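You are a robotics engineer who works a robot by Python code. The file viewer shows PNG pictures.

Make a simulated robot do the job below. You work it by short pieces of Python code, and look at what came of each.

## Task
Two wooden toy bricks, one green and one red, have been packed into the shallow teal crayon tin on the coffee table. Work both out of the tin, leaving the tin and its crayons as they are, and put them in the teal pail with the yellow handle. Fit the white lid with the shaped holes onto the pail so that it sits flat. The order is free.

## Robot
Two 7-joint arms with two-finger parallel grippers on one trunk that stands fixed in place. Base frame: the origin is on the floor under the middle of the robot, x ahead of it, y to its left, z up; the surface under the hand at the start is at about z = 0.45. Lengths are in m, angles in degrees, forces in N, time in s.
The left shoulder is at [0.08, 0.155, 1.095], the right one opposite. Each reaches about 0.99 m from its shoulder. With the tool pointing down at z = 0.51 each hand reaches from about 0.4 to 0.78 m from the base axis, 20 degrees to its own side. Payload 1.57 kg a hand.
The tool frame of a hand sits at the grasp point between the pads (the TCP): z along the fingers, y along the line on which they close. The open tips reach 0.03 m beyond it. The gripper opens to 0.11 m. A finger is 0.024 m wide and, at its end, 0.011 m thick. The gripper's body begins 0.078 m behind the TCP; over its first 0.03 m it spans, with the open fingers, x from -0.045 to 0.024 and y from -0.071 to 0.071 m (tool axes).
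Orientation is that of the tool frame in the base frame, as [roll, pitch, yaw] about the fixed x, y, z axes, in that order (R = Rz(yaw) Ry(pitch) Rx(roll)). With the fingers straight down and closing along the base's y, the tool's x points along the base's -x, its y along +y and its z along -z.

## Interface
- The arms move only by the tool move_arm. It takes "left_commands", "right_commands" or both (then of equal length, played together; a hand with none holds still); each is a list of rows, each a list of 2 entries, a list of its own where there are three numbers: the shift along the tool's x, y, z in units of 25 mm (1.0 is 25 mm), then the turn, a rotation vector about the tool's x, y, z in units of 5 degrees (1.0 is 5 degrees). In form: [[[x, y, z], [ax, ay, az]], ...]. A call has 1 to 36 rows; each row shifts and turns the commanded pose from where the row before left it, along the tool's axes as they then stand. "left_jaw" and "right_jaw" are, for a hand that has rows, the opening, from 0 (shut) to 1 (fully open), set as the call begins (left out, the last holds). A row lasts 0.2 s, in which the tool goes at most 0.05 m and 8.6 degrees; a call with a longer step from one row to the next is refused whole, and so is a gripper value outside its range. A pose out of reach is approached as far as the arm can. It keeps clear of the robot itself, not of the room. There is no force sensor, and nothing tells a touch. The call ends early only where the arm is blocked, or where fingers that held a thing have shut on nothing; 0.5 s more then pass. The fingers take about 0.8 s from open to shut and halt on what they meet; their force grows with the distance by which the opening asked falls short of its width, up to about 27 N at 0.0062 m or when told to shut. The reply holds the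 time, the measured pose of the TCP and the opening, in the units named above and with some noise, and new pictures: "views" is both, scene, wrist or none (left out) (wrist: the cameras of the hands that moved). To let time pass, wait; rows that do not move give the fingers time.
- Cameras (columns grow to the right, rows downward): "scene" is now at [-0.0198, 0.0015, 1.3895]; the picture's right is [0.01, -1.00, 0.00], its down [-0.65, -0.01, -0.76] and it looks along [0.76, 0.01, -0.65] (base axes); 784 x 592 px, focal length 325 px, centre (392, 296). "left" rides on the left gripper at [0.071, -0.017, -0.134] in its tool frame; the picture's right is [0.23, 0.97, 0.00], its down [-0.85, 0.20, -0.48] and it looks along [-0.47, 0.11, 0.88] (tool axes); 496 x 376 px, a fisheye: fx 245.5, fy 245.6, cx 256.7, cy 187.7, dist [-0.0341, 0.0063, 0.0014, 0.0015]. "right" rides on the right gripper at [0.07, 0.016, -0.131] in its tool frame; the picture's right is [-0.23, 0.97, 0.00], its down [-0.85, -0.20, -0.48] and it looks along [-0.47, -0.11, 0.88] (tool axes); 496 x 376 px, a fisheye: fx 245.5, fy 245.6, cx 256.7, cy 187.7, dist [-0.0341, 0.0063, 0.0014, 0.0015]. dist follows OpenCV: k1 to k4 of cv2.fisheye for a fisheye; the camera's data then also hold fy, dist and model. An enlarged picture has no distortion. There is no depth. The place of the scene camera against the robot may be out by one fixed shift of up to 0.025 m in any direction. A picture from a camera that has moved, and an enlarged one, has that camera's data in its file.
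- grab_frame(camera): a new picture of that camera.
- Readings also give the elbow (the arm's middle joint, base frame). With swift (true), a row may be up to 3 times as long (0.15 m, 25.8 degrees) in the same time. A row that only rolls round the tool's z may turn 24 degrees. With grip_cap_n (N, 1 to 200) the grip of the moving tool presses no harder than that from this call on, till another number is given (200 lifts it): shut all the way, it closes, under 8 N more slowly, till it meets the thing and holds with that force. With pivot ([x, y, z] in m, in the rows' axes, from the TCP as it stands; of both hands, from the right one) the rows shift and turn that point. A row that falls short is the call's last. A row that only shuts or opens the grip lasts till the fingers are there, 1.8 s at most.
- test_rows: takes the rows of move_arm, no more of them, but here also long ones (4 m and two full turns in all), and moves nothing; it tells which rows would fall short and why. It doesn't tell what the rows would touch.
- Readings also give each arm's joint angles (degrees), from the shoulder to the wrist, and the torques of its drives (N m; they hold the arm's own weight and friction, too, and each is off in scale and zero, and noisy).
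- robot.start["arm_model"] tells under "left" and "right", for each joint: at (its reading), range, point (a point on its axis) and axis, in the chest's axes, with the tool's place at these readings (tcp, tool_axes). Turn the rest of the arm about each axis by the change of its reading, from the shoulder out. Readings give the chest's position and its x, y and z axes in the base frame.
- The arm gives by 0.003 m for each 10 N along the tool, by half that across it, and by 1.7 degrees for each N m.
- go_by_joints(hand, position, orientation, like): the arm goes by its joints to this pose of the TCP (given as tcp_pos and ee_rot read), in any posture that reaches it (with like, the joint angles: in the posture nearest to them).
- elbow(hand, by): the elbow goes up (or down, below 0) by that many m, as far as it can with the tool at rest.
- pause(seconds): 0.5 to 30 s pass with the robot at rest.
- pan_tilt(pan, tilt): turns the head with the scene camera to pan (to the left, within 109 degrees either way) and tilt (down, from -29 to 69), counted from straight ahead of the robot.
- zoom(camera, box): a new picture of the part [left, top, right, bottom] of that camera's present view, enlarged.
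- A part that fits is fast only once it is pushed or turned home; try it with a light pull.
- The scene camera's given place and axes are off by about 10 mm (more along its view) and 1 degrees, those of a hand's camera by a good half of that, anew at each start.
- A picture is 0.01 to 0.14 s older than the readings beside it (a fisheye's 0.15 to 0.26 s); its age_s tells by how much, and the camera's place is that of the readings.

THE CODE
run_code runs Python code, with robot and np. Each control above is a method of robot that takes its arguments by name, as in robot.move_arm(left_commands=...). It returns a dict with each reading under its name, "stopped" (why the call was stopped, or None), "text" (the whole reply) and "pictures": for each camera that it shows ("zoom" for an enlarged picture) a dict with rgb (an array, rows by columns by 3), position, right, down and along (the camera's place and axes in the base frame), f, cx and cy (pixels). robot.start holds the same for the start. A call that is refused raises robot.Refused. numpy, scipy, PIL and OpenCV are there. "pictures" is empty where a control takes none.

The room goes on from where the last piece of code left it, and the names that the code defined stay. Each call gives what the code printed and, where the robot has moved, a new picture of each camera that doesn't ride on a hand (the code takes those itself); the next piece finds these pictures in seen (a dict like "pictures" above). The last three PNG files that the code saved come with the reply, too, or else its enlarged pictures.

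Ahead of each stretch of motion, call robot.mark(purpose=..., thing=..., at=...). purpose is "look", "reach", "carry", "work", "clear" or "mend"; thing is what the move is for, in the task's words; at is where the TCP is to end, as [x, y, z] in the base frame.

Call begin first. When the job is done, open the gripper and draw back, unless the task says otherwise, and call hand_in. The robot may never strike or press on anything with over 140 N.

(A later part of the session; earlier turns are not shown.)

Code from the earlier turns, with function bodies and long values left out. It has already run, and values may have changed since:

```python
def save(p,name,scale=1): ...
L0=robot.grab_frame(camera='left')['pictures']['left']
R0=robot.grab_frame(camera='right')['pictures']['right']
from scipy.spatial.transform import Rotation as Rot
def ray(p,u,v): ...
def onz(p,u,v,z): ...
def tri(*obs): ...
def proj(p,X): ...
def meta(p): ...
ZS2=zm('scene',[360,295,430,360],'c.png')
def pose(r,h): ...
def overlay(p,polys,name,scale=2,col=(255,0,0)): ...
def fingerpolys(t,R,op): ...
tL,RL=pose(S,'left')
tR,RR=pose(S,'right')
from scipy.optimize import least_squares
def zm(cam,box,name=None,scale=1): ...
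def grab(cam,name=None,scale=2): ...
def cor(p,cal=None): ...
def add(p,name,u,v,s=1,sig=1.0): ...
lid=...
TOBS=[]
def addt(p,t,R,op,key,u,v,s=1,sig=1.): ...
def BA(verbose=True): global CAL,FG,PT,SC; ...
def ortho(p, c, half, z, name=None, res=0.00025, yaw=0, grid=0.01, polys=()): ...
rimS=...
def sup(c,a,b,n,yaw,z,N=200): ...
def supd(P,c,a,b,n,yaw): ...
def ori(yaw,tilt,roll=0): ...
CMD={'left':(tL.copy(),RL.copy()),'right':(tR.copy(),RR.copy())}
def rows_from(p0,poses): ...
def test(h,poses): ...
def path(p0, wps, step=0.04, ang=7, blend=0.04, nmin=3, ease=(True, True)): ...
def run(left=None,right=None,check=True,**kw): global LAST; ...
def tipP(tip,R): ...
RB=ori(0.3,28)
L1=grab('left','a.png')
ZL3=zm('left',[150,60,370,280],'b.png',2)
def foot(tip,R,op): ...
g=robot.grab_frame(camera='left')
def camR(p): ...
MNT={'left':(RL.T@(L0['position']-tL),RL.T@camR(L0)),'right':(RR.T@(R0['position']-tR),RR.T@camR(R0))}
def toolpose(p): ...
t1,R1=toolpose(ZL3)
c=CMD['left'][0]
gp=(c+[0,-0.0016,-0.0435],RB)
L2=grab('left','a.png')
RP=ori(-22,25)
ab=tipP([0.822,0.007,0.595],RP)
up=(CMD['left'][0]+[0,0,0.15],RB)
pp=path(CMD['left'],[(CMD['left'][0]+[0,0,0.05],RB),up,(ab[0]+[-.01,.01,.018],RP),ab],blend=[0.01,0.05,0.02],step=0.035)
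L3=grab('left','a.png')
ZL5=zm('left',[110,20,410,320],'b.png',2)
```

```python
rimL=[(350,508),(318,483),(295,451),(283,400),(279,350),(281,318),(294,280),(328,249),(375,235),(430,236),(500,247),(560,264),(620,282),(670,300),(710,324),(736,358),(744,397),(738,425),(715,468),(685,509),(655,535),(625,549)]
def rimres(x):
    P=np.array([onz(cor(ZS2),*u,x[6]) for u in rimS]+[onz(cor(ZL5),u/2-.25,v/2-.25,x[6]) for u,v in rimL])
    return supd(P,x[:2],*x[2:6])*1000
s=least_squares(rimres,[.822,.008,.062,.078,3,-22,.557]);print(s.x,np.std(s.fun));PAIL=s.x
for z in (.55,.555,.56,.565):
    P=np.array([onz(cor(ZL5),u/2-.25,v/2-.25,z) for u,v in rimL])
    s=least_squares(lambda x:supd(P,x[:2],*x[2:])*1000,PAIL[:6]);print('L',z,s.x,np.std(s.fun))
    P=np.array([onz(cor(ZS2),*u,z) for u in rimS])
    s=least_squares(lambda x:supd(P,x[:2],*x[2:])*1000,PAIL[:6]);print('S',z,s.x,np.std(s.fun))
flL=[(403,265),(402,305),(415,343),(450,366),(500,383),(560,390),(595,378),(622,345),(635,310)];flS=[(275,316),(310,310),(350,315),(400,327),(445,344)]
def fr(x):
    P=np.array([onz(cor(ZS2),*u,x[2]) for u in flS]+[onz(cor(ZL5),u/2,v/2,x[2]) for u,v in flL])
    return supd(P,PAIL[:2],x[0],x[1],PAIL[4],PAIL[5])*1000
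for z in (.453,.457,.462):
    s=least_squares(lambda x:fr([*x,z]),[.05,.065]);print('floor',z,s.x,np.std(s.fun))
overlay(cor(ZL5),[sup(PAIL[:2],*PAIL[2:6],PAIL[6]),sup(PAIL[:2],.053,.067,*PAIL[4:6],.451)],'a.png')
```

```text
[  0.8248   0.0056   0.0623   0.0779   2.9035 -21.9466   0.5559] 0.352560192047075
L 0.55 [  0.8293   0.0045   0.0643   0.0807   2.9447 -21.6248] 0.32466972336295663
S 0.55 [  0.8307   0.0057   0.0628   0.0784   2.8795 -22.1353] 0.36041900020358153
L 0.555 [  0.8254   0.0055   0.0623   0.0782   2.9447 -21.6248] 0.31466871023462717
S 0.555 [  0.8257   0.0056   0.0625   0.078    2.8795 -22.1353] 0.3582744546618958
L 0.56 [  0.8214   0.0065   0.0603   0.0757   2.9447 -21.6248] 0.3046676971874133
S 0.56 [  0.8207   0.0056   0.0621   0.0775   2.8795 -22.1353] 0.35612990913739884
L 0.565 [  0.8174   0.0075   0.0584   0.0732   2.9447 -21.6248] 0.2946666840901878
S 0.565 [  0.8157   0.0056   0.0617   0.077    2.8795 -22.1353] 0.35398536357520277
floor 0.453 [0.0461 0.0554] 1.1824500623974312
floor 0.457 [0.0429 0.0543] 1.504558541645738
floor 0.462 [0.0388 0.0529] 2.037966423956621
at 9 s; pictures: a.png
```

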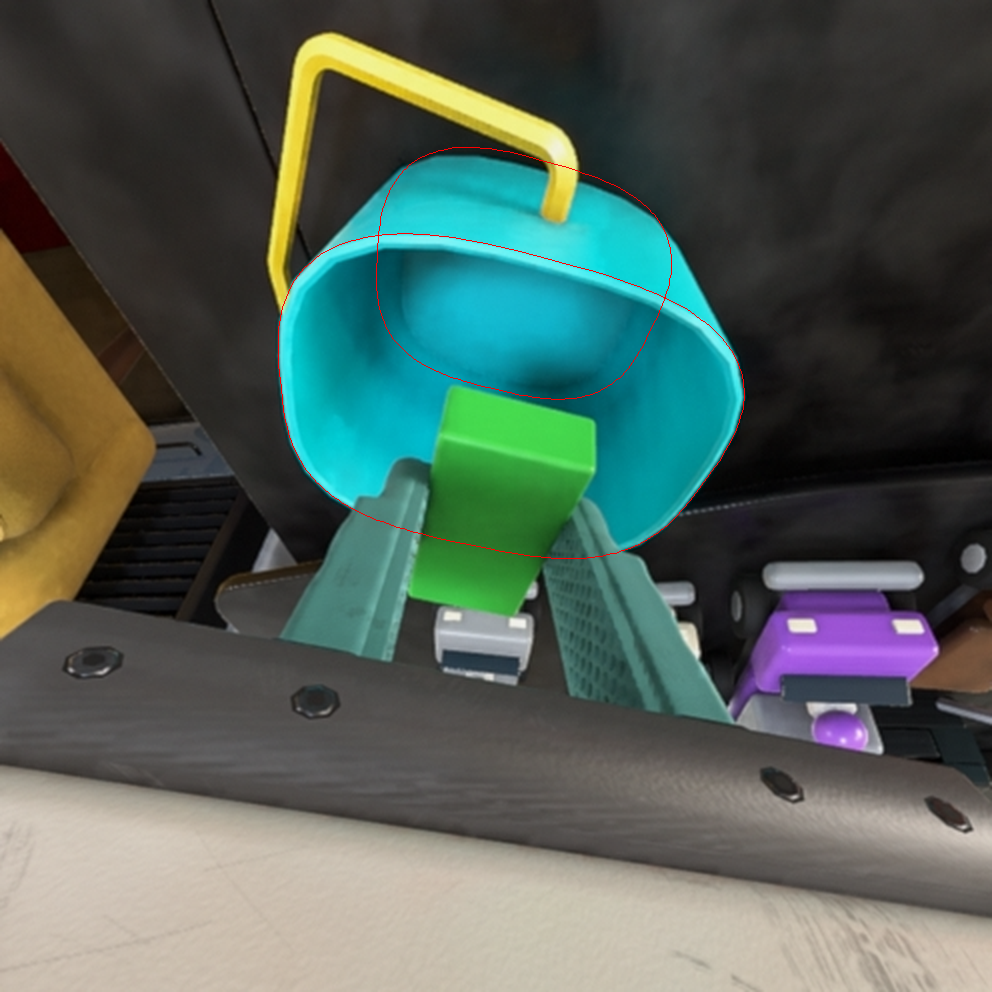

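```python
ua=np.array([np.cos(np.radians(-22)),np.sin(np.radians(-22)),0]);ub=np.array([-ua[1],ua[0],0]);PC=np.array([PAIL[0],PAIL[1],0])
off=CMD['left'][0]-toolpose(L3)[0];print(off)
dn=tipP(PC+0.002*ua+[0,0,0.479]+off*[1,1,0],RP)
pp=path(CMD['left'],[dn],step=0.025)
print(test('left',pp))
robot.mark(purpose='carry',thing='green brick',at=list(map(float,dn[0])))
r=run(left=pp)
L4=grab('left','a.png');print(toolpose(L4)[0])
ZS5=zm('scene',[360,295,430,360]);overlay(cor(ZS5),[sup(PAIL[:2],*PAIL[2:6],PAIL[6])],'b.png',1)
ZR5=zm('right',[300,140,400,240],'c.png',2)
```

```text
[ 0.0009  0.0009 -0.0012]
every row is in reach
rows 7 t 11.4 stopped None
left tcp [0.8143 0.0127 0.5055] err mm [-1.5301  2.1408 -0.6892] rot err [ 0.1217  0.0584 -0.2578] open 0.0392 
  q [-2.9, 114.1, 7.2, 14.6, -11.3, 28.1, -16.8] tau [-5.18, -26.87, 1.12, -7.38, -0.03, -0.65, 0.33]
[0.8133 0.0104 0.5068]
at 11 s; pictures: scene, a.png, b.png, c.png
```

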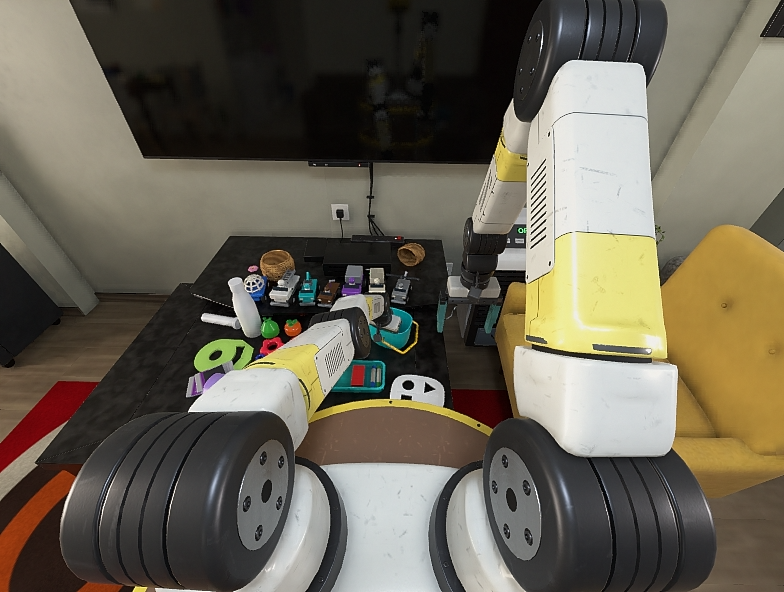

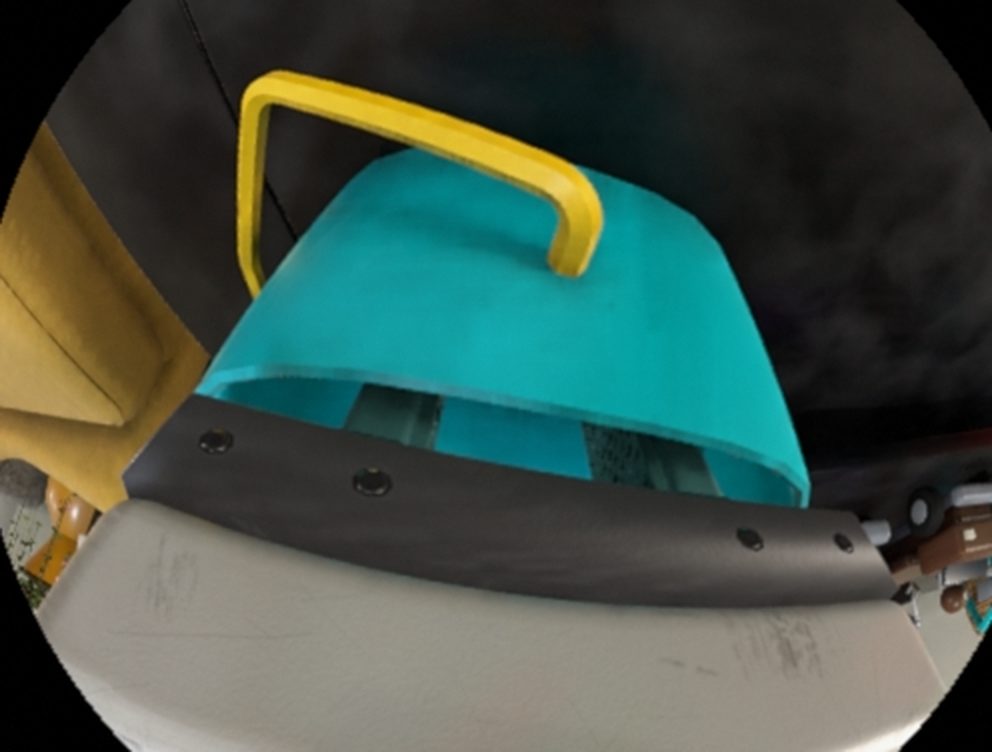

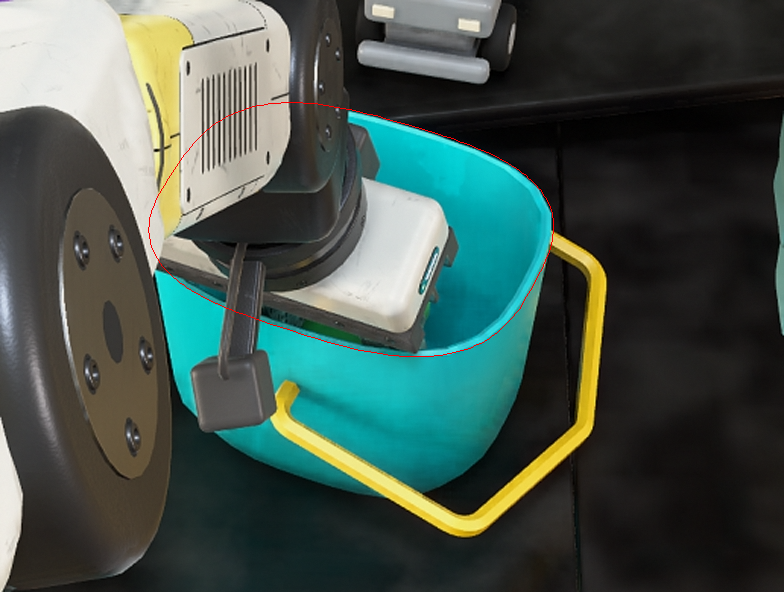

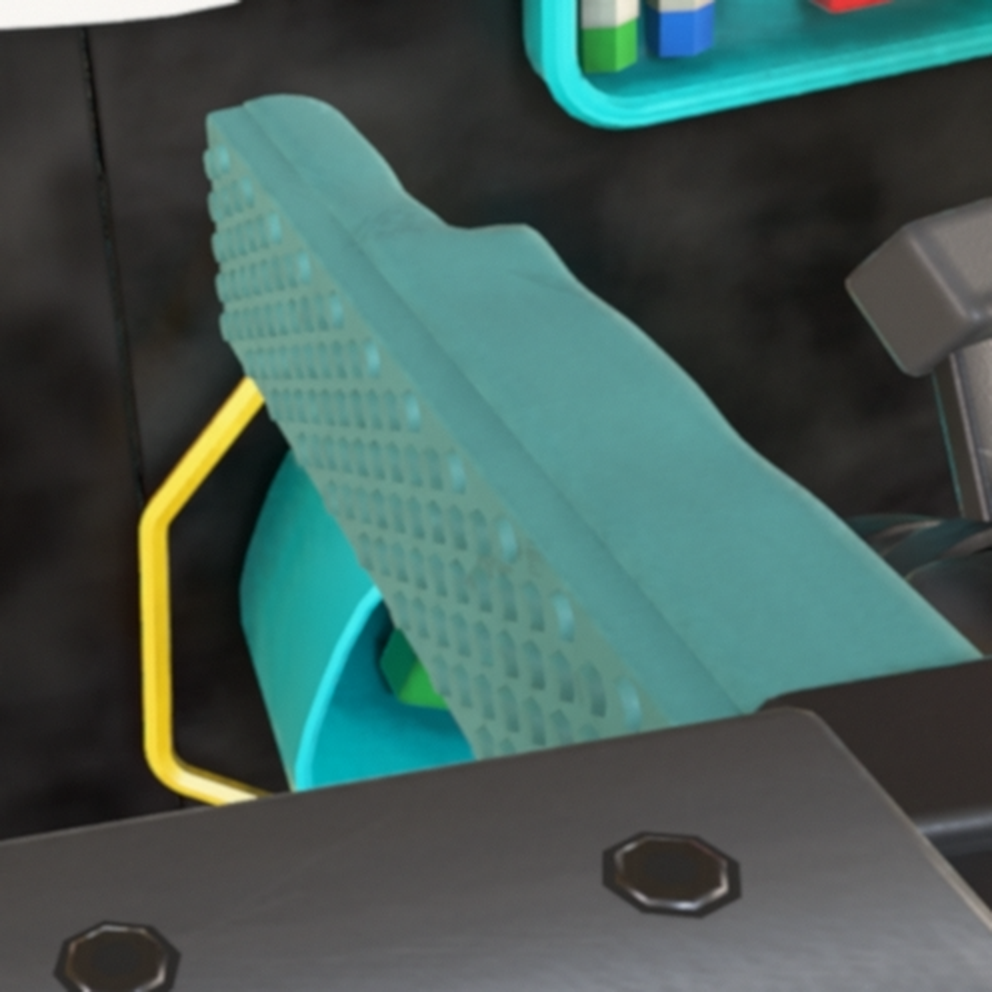

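```python
Rc=np.mean([PT[k] for k in ('r_fl','r_fr','r_nl','r_nr')],0)
RB2=ori(0,27)
out=(CMD['left'][0]+[0,0,0.125]-0.02*ua,RP)
robot.mark(purpose='clear',thing='green brick',at=list(map(float,CMD['left'][0])))
r=run(left=[CMD['left']],left_jaw=0.052/0.11)
pre=tipP([Rc[0]+.002,Rc[1]+.0006,0.50],RB2)
pp=path(CMD['left'],[out,(pre[0]+[0.01,0,0.095],RB2),pre],blend=[0.035,0.06],step=0.038)
robot.mark(purpose='reach',thing='red brick',at=list(map(float,pre[0]+[0,0,-.0385])))
r=run(left=pp)
ZL6=zm('left',[150,60,370,280],'b.png',2)
t1,R1=toolpose(ZL6);print(t1+.03*R1[:,2])
ortho(ZL6,(0.64,0.11),(0.07,0.11),0.474,'a.png',polys=foot(t1+.03*R1[:,2],R1,r['left_opening']));
ZS5=zm('scene',[360,295,430,360]);overlay(cor(ZS5),[sup(PAIL[:2],*PAIL[2:6],PAIL[6])],'c.png',1)
```

```text
rows 1 t 12.8 stopped None
left tcp [0.8144 0.0122 0.5052] err mm [-1.4301  1.6408 -0.9892] rot err [-0.0377 -0.0926 -0.3   ] open 0.0523 
  q [-3.1, 115.1, 7.4, 12.6, -11.1, 29.1, -17.1] tau [-4.53, -26.16, 1.76, -7.34, 0.0, -0.48, 0.24]
rows 13 t 15.8 stopped None
left tcp [0.6277 0.1125 0.5264] err mm [-1.6904  1.5763 -0.3302] rot err [-0.0891  0.0002 -0.2454] open 0.0523 
  q [-8.3, 86.9, -11.5, 93.9, 2.7, -26.4, 5.3] tau [-4.28, -23.65, 0.4, -1.29, -0.08, -0.7, 0.29]
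[0.6417 0.1106 0.5003]
at 16 s; pictures: scene, b.png, a.png, c.png
```

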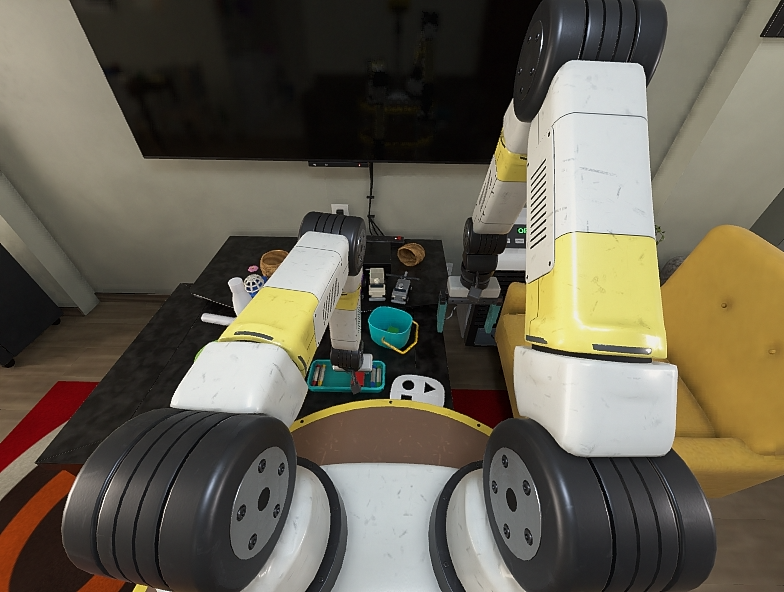

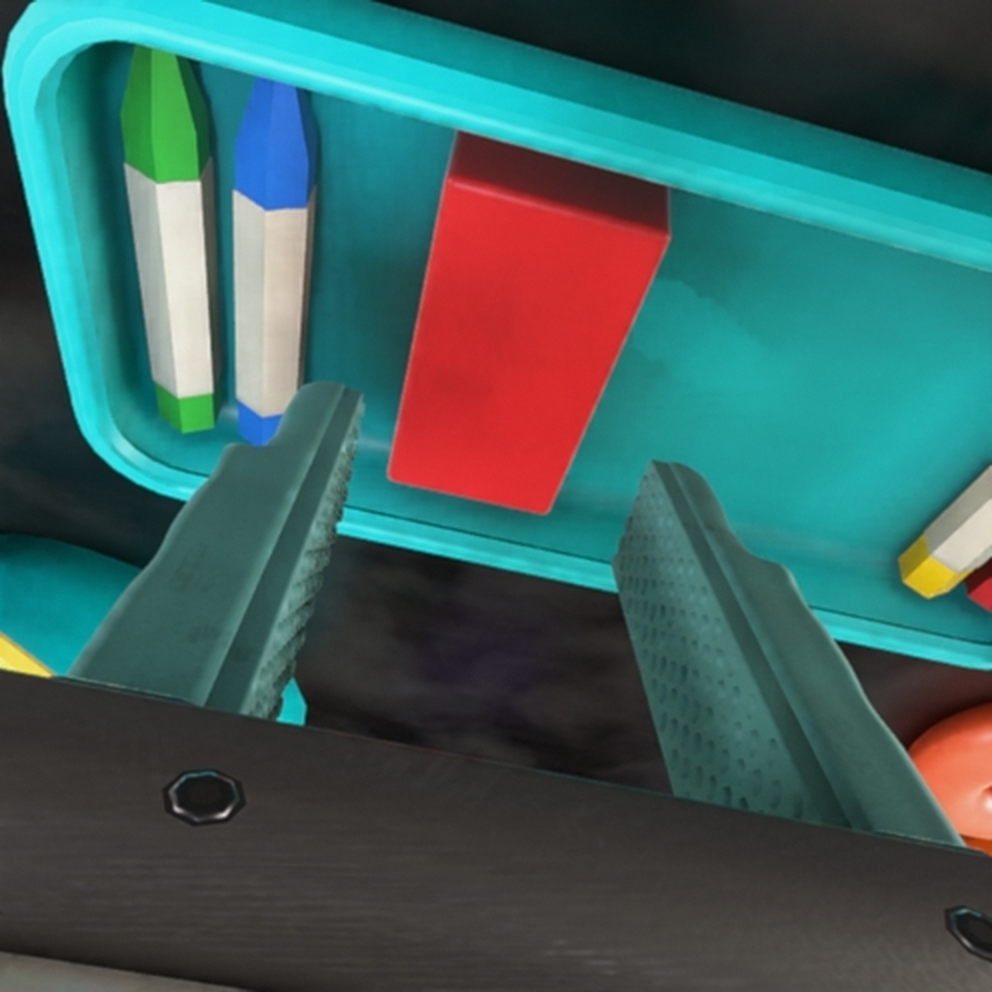

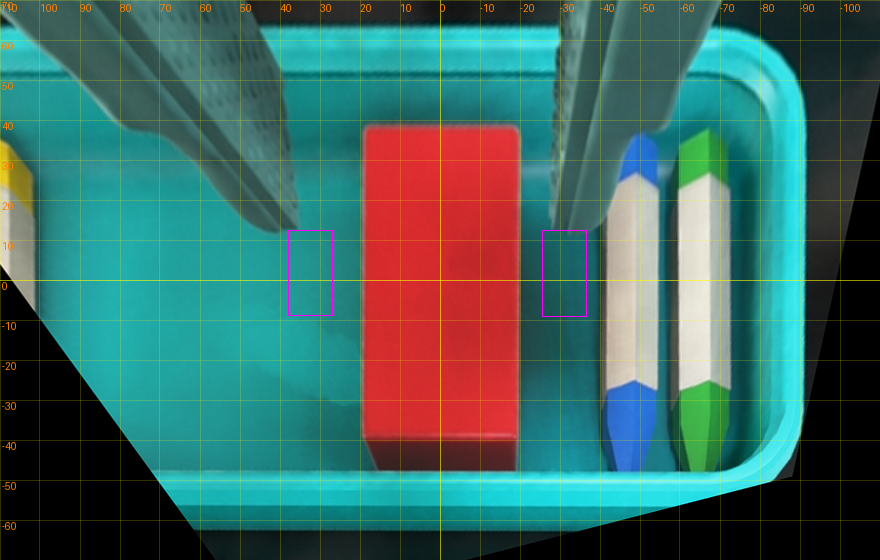

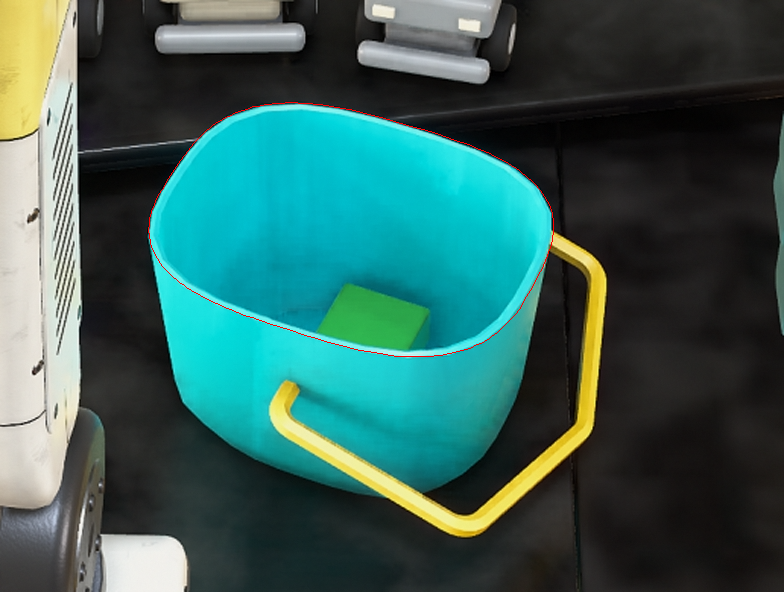

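```python
for z in (.474,.476,.478):
    q=np.array([onz(cor(ZS5),*u,z) for u in [(347,283),(430,308)]])-PC;print(z,q@ua,q@ub)
c=CMD['left'][0]
gp=(c+[-.0005,-0.0005,-0.038],RB2)
robot.mark(purpose='reach',thing='red brick',at=list(map(float,gp[0])))
r=run(left=path(CMD['left'],[gp],step=0.018))
r=run(left=[gp],left_jaw=0.0,grip_cap_n=18)
L5=grab('left','a.png');tg=toolpose(L5)[0];print(tg)
assert 0.036<r['left_opening']<0.042
RP2=ori(-22,27)
ab=tipP(PC+0.002*ua+[0.001,0.001,0.58],RP2)
pp=path(CMD['left'],[(gp[0]+[0,0,0.05],RB2),(gp[0]+[0,0,0.15],RB2),(ab[0]+[-.003,.003,.035],RP2),ab],blend=[0.01,0.05,0.025],step=0.035)
robot.mark(purpose='carry',thing='red brick',at=list(map(float,ab[0]+[0,0,-.094])))
r=run(left=pp)
ZL7=zm('left',[140,20,380,260],'b.png',2);print(toolpose(ZL7)[0])
ZS4=zm('scene',[296,280,446,400],'c.png')
```

```text
0.474 [0.0422 0.0429] [ 0.0189 -0.0191]
0.476 [0.0404 0.0411] [ 0.0181 -0.0198]
0.478 [0.0387 0.0393] [ 0.0174 -0.0204]
rows 5 t 17.2 stopped None
left tcp [0.6272 0.1118 0.4872] err mm [-1.6904  1.3763 -1.5302] rot err [-0.089   0.1002 -0.2453] open 0.0523 
  q [-7.5, 92.4, -11.5, 87.9, 3.1, -26.0, 5.2] tau [-3.88, -23.44, 0.42, -2.03, -0.16, -0.6, 0.28]
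rows 1 t 18.6 stopped None
left tcp [0.6269 0.1114 0.4877] err mm [-1.9904  0.9763 -1.0302] rot err [ 0.0887 -0.2002 -0.1544] open 0.0393 
  q [-7.6, 92.4, -11.6, 88.1, 3.2, -26.4, 5.2] tau [-4.16, -23.14, 0.2, -2.48, -0.03, -0.64, 0.33]
[0.6278 0.1105 0.4889]
rows 13 t 22.3 stopped None
left tcp [0.8139 0.0117 0.6078] err mm [-1.126   0.698   1.0698] rot err [-0.0751 -0.1854 -0.1   ] open 0.0393 
  q [-3.9, 88.5, 2.5, 55.4, -12.6, 11.0, -8.8] tau [-4.3, -28.01, 2.88, -6.64, -0.21, -0.55, 0.32]
[0.8133 0.0096 0.6073]
at 22 s; pictures: scene, a.png, b.png, c.png
```

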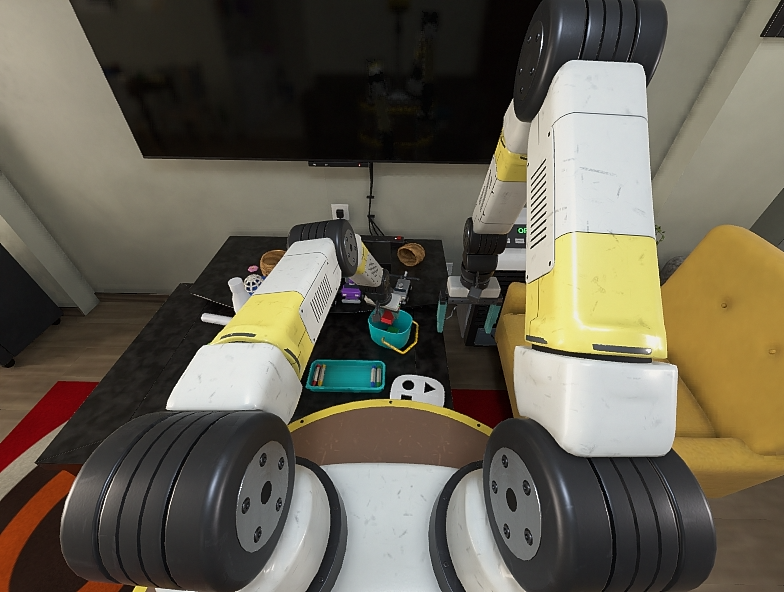

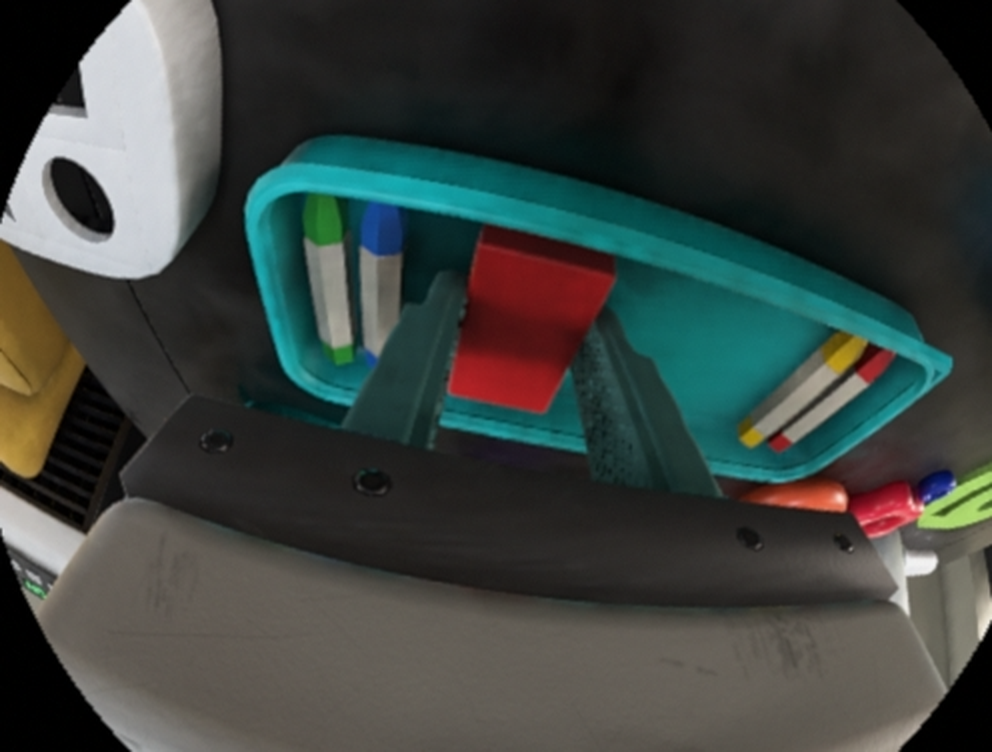

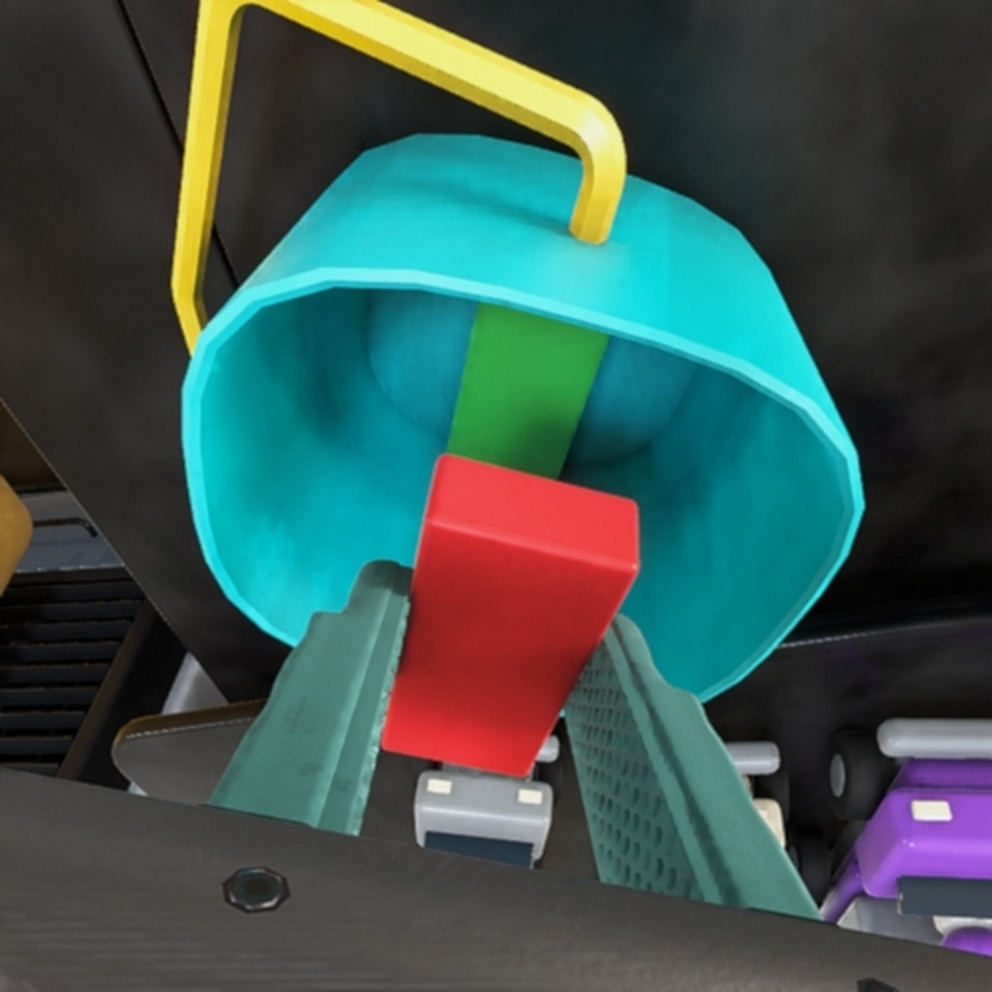

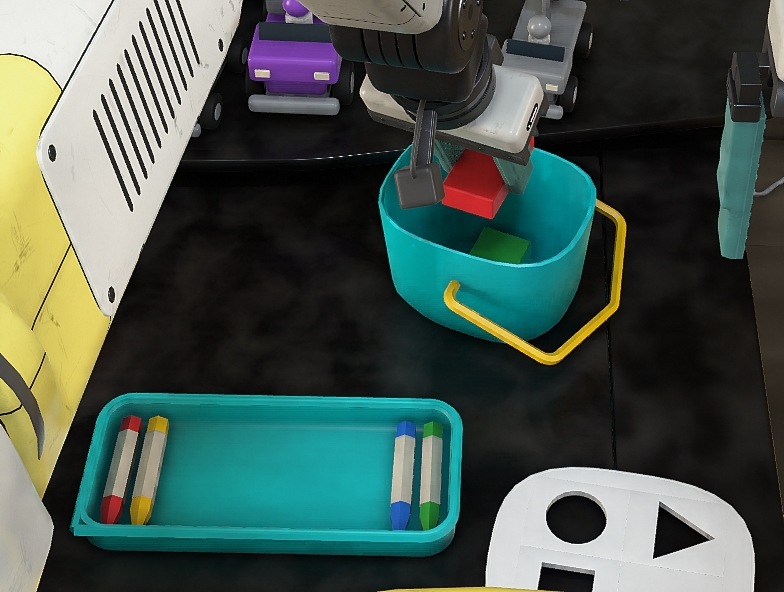

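```python
dn=(np.array([*(CMD['left'][0][:2]+0.0005*ua[:2]),0.5112]),RP2)
robot.mark(purpose='carry',thing='red brick',at=list(map(float,dn[0])))
r=run(left=path(CMD['left'],[dn],step=0.022))
robot.mark(purpose='clear',thing='red brick',at=list(map(float,dn[0])))
r=run(left=[dn],left_jaw=0.052/0.11)
# handle
for n,a,b in (('pivot',(288,388),(554,215)),('c1',(467,527),(316,55)),('apex',(586,432),(276,265))):
    X,e=tri((cor(ZS2),*a),(cor(ZL5),b[0]/2,b[1]/2));print(n,(X-PC)@ua,(X-PC)@ub,X[2],e)
# lid frame
SQ=np.mean([PT[k] for k in ('s_fl','s_fr','s_nl','s_nr')],0);LY=-9.4
def ax(y): return np.array([np.cos(np.radians(y)),np.sin(np.radians(y)),0]),np.array([-np.sin(np.radians(y)),np.cos(np.radians(y)),0])
la,lb=ax(LY);LC=SQ+0.0275*la-0.0325*lb;print(LC)
def lidgrasp(C,yaw,tilt,depth=0.018):
    a,b=ax(yaw);R=ori(yaw,tilt)
    return tipP(C+a*(-0.0275+(depth-0.0025)*np.tan(np.radians(tilt)))-0.0347*b-[0,0,depth],R)
for tilt in (8,11,14,17,20):
    g=lidgrasp(LC,LY,tilt);p=lidgrasp(PC+[0,0,.561],-22,tilt)
    print(tilt,p[0],test('right',[g,(g[0]+[0,0,.13],g[1]),(p[0]+[0,0,.05],p[1]),p,(p[0]+[0.005,0,-.012],p[1])]))
```

```text
rows 7 t 24.2 stopped None
left tcp [0.8145 0.0114 0.5109] err mm [-0.9896  0.5853 -0.3   ] rot err [-0.0375 -0.0927 -0.1   ] open 0.0393 
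  q [-1.9, 108.0, 6.9, 28.1, -13.2, 18.9, -14.2] tau [-5.19, -27.93, 2.38, -7.64, -0.02, -0.68, 0.23]
rows 1 t 24.9 stopped None
left tcp [0.8159 0.0118 0.511 ] err mm [ 0.4104  0.9853 -0.2   ] rot err [-0.0375 -0.0927 -0.1   ] open 0.052 
  q [-1.9, 108.0, 6.9, 28.1, -13.2, 19.0, -14.2] tau [-4.93, -26.95, 2.64, -6.61, -0.11, -0.64, 0.31]
pivot -0.060428544857079 0.00041231040857165924 0.520742244387252 [0.00033653263758476386, 0.00033653263758471724]
c1 -0.07391138993489735 -0.08093056818036326 0.490869325765224 [3.197905625647701e-05, 3.197905625647551e-05]
apex 0.0007033695020040097 -0.10417953084280451 0.47831217934345405 [9.703883353674517e-06, 9.70388335374539e-06]
[ 0.5701 -0.0851  0.4813]
8 [ 0.7845 -0.0155  0.5727] right hand would fall short: row 3, 4, 5 (row 3: the arm would meet the other arm; short by 0.111 m and 5.0 degrees; no clear posture reaches the last pose from here)
11 [ 0.7838 -0.0152  0.5724] right hand would fall short: row 3, 4, 5 (row 3: the arm would meet the other arm; short by 0.11 m and 5.0 degrees; no clear posture reaches the last pose from here)
14 [ 0.7832 -0.015   0.5721] right hand would fall short: row 3, 4, 5 (row 3: the arm would meet the other arm; short by 0.109 m and 5.0 degrees; no clear posture reaches the last pose from here)
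17 [ 0.7826 -0.0147  0.5717] right hand would fall short: row 3, 4, 5 (row 3: the arm would meet the other arm; short by 0.106 m and 5.0 degrees; no clear posture reaches the last pose from here)
20 [ 0.782  -0.0145  0.5712] right hand would fall short: row 3, 4, 5 (row 3: the arm would meet the other arm; short by 0.104 m and 5.0 degrees; no clear posture reaches the last pose from here)
at 25 s; pictures: scene
```

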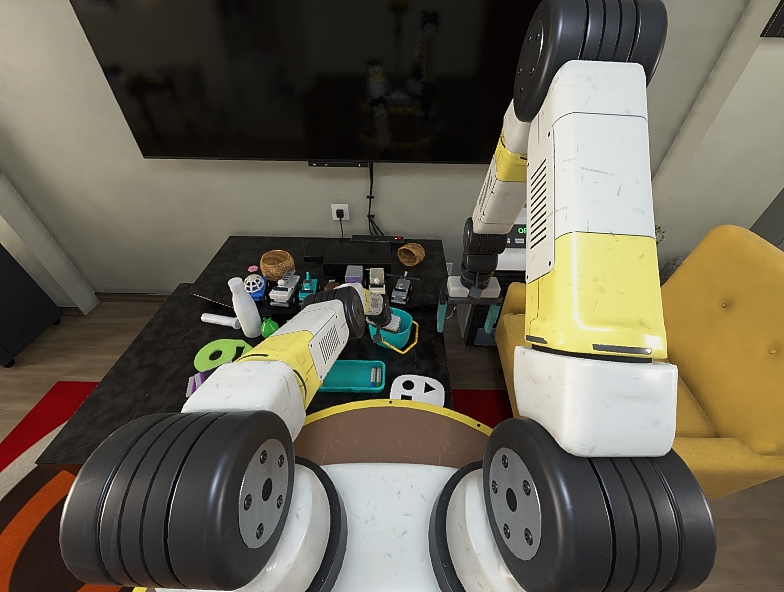

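```python
sc=grab('scene');bb=onz(cor(sc),252,331,.451);print('bottle',bb,[onz(cor(sc),236,280,z) for z in (.65,.7,.75)])
park=(np.array([0.73,0.21,0.665]),ori(-60,42))
outL=(CMD['left'][0]+[0,0,0.12]-0.02*ua,RP2)
def test2(L,R):
    n=max(len(L),len(R));L=L+[L[-1]]*(n-len(L));R=R+[R[-1]]*(n-len(R))
    return robot.test_rows(left_commands=rows_from(CMD['left'],L),right_commands=rows_from(CMD['right'],R))['text']
for tilt in (8,11,14,17,20):
    g=lidgrasp(LC,LY,tilt);p=lidgrasp(PC+[0,0,.561],-22,tilt)
    print(tilt,test2([outL,park],[CMD['right'],g,(g[0]+[0,0,.13],g[1]),(p[0]+[0,0,.05],p[1]),p,(p[0]+[0.005,0,-.012],p[1])]))
```

```text
bottle [0.8511 0.5444 0.451 ] [array([0.9178, 0.5724, 0.65  ]), array([0.8553, 0.5339, 0.7   ]), array([0.7928, 0.4954, 0.75  ])]
8 right hand would fall short: row 6 (row 6: the arm is stretched; short by 0.012 m and 0.0 degrees; no clear posture reaches the last pose from here)
11 every row is in reach
14 every row is in reach
17 every row is in reach
20 every row is in reach
at 25 s; pictures: scene
```

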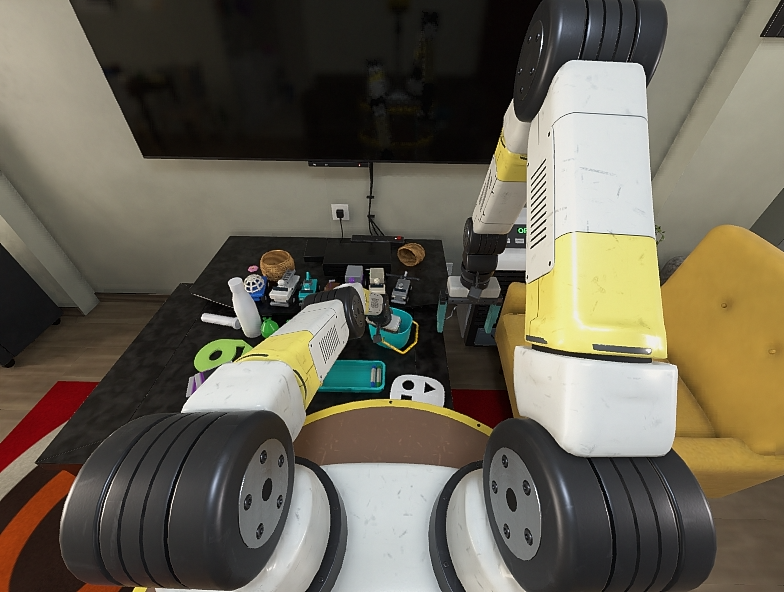

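```python
TILT=14
g=lidgrasp(LC,LY,TILT);RG=g[1]
preR=(g[0]-0.04*RG[:,2],RG)
robot.mark(purpose='clear',thing='red brick',at=list(map(float,outL[0])))
r=run(left=path(CMD['left'],[outL],step=0.04,ease=(True,False)))
robot.mark(purpose='reach',thing='white lid',at=list(map(float,g[0])))
r=run(left=path(CMD['left'],[park],step=0.03,ang=6),right=path(CMD['right'],[(g[0]-0.1*RG[:,2],RG),preR],blend=0.05,step=0.038),left_jaw=1.0)
rPre=r
R1p=grab('right','a.png');print(toolpose(R1p)[0])
ZR6=zm('right',[100,10,420,330],'b.png',2)
L6=grab('left','c.png')
```

```text
rows 5 t 26.3 stopped None
left tcp [0.7934 0.0215 0.634 ] err mm [-3.5459  3.1931  2.8   ] rot err [-0.0751 -0.1854 -0.1   ] open 0.052 
  q [-4.1, 82.1, 1.2, 66.3, -12.3, 6.4, -8.2] tau [-4.41, -27.9, 2.9, -6.84, -0.19, -0.58, 0.2]
rows 11 t 29.6 stopped None
left tcp [0.7285 0.2102 0.6654] err mm [-1.5  0.2  0.4] rot err [-0.2103 -0.0359  0.033 ] open 0.11 
  q [50.2, 90.7, 53.4, 70.7, -38.1, 32.7, -74.1] tau [-4.2, -24.59, 9.95, -0.54, 0.28, -0.34, 0.34]
right tcp [ 0.5246 -0.1132  0.5295] err mm [ 0.2195 -0.453  -1.6952] rot err [0.1284 0.1815 0.024 ] open 0.11 
  q [-10.1, 83.3, -10.6, 105.6, 7.5, -21.0, 11.0] tau [-4.52, -27.97, -0.54, 1.27, 0.34, -0.54, -0.06]
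[ 0.524  -0.1123  0.5311]
at 30 s; pictures: scene, a.png, b.png, c.png
```

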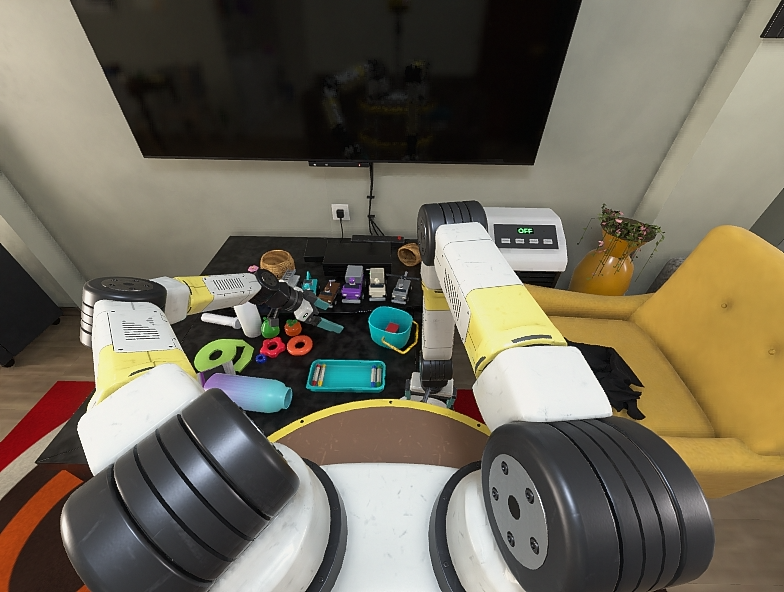

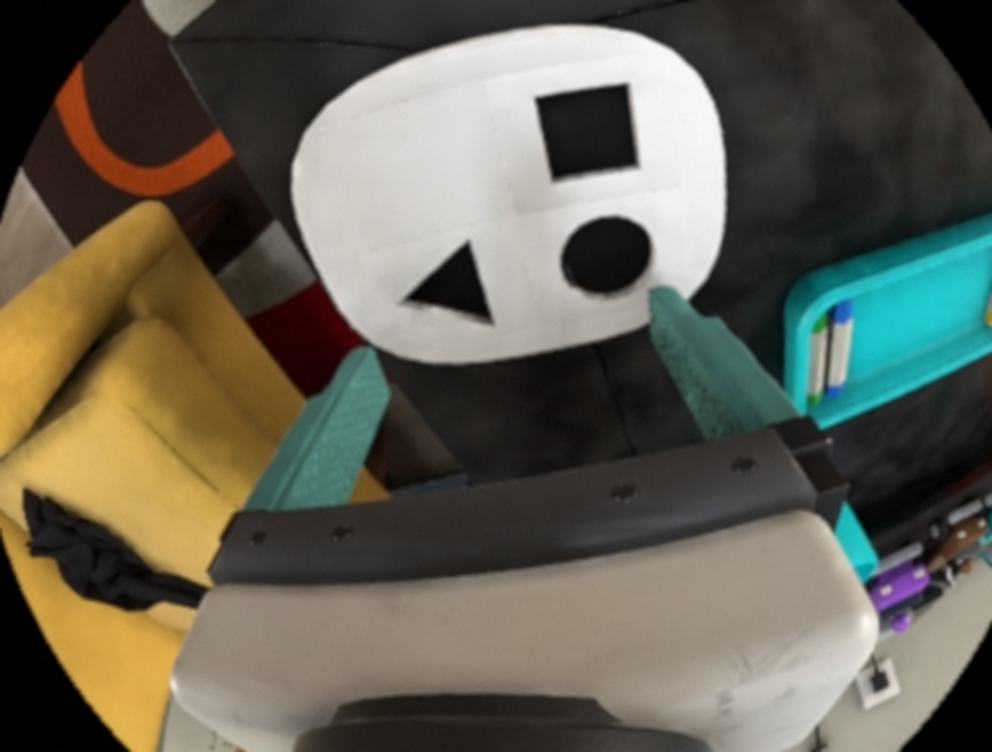

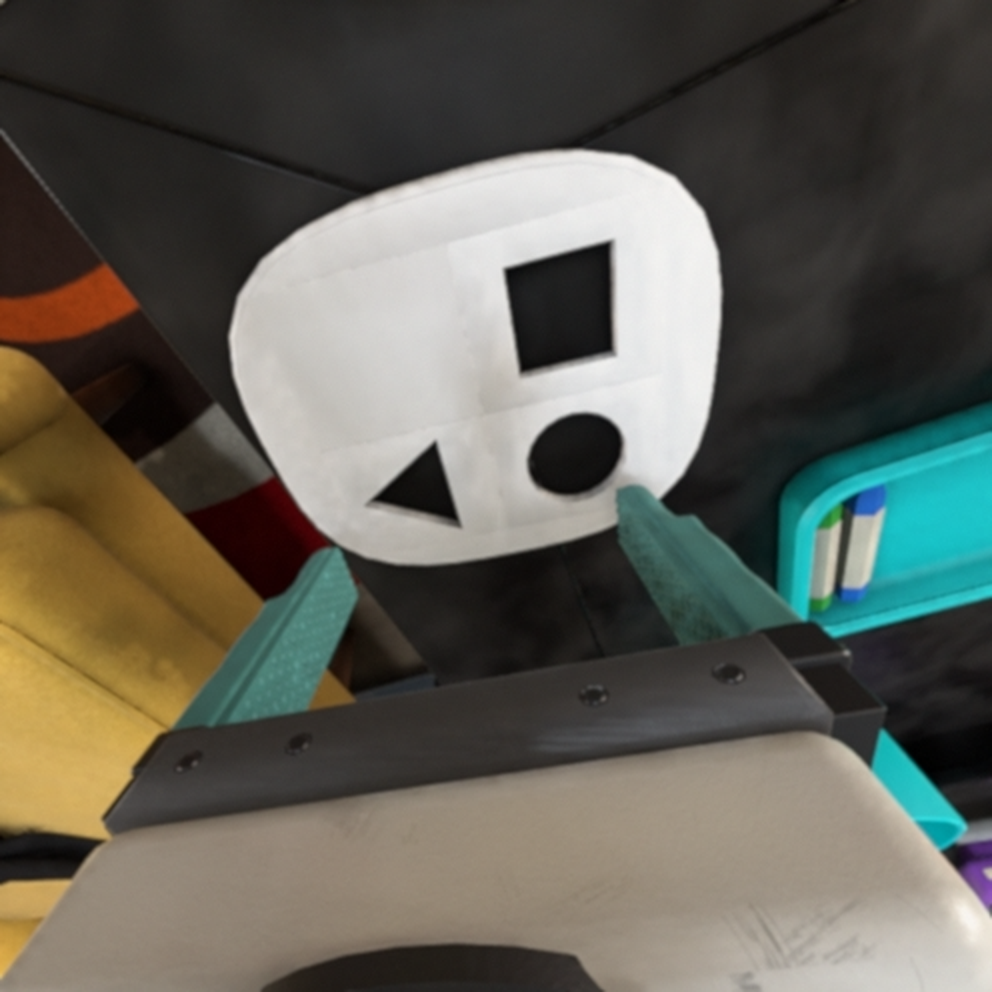

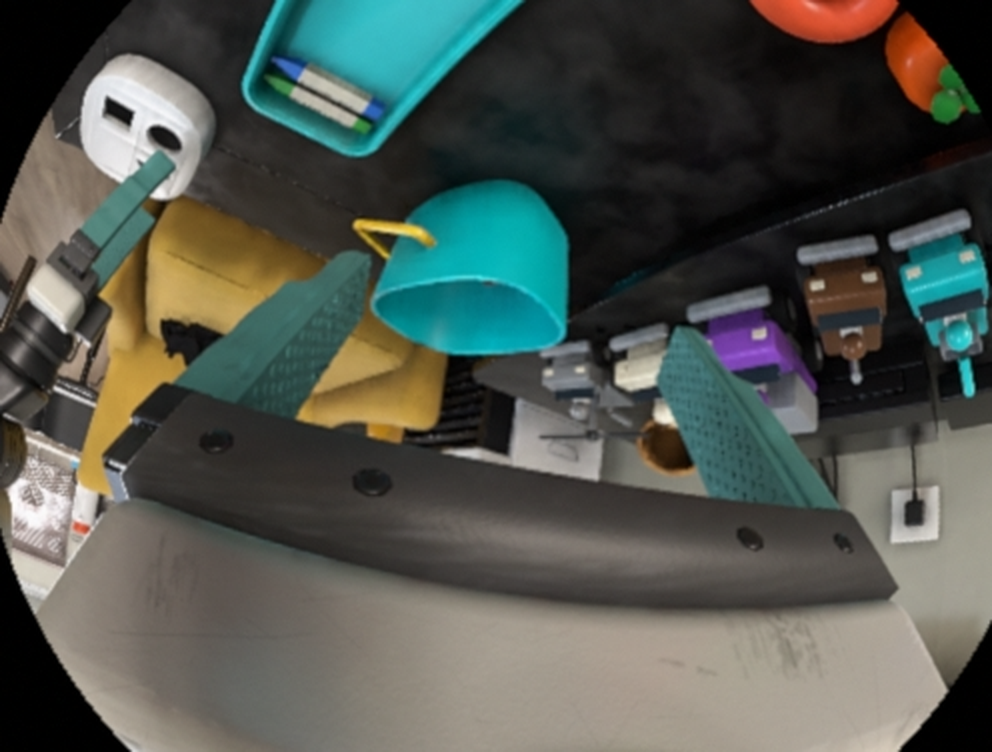

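```python
ZR7=zm('right',[140,0,370,200],'a.png',2)
ZL8=zm('left',[30,20,120,120],'b.png',2)
ZL9=zm('left',[170,80,300,200],'c.png',2)
for k in lid: print(k,proj(cor(ZR7),PT[k])[0]*2+.5,proj(cor(ZL8),PT[k])[0]*2+.5)
```

```text
t_tip [472.5803 949.0734] [754.3599 941.1972]
t_far [591.2982 969.7083] [804.0579 940.3664]
t_near [571.6404 880.4239] [728.9468 897.1466]
s_fl [796.9352 795.1201] [723.4009 822.2971]
s_fr [679.6245 819.0894] [710.7603 852.732 ]
s_nl [802.4946 691.4285] [641.4719 769.9429]
s_nr [670.457  721.2755] [635.0748 807.2047]
at 30 s; pictures: a.png, b.png, c.png
```

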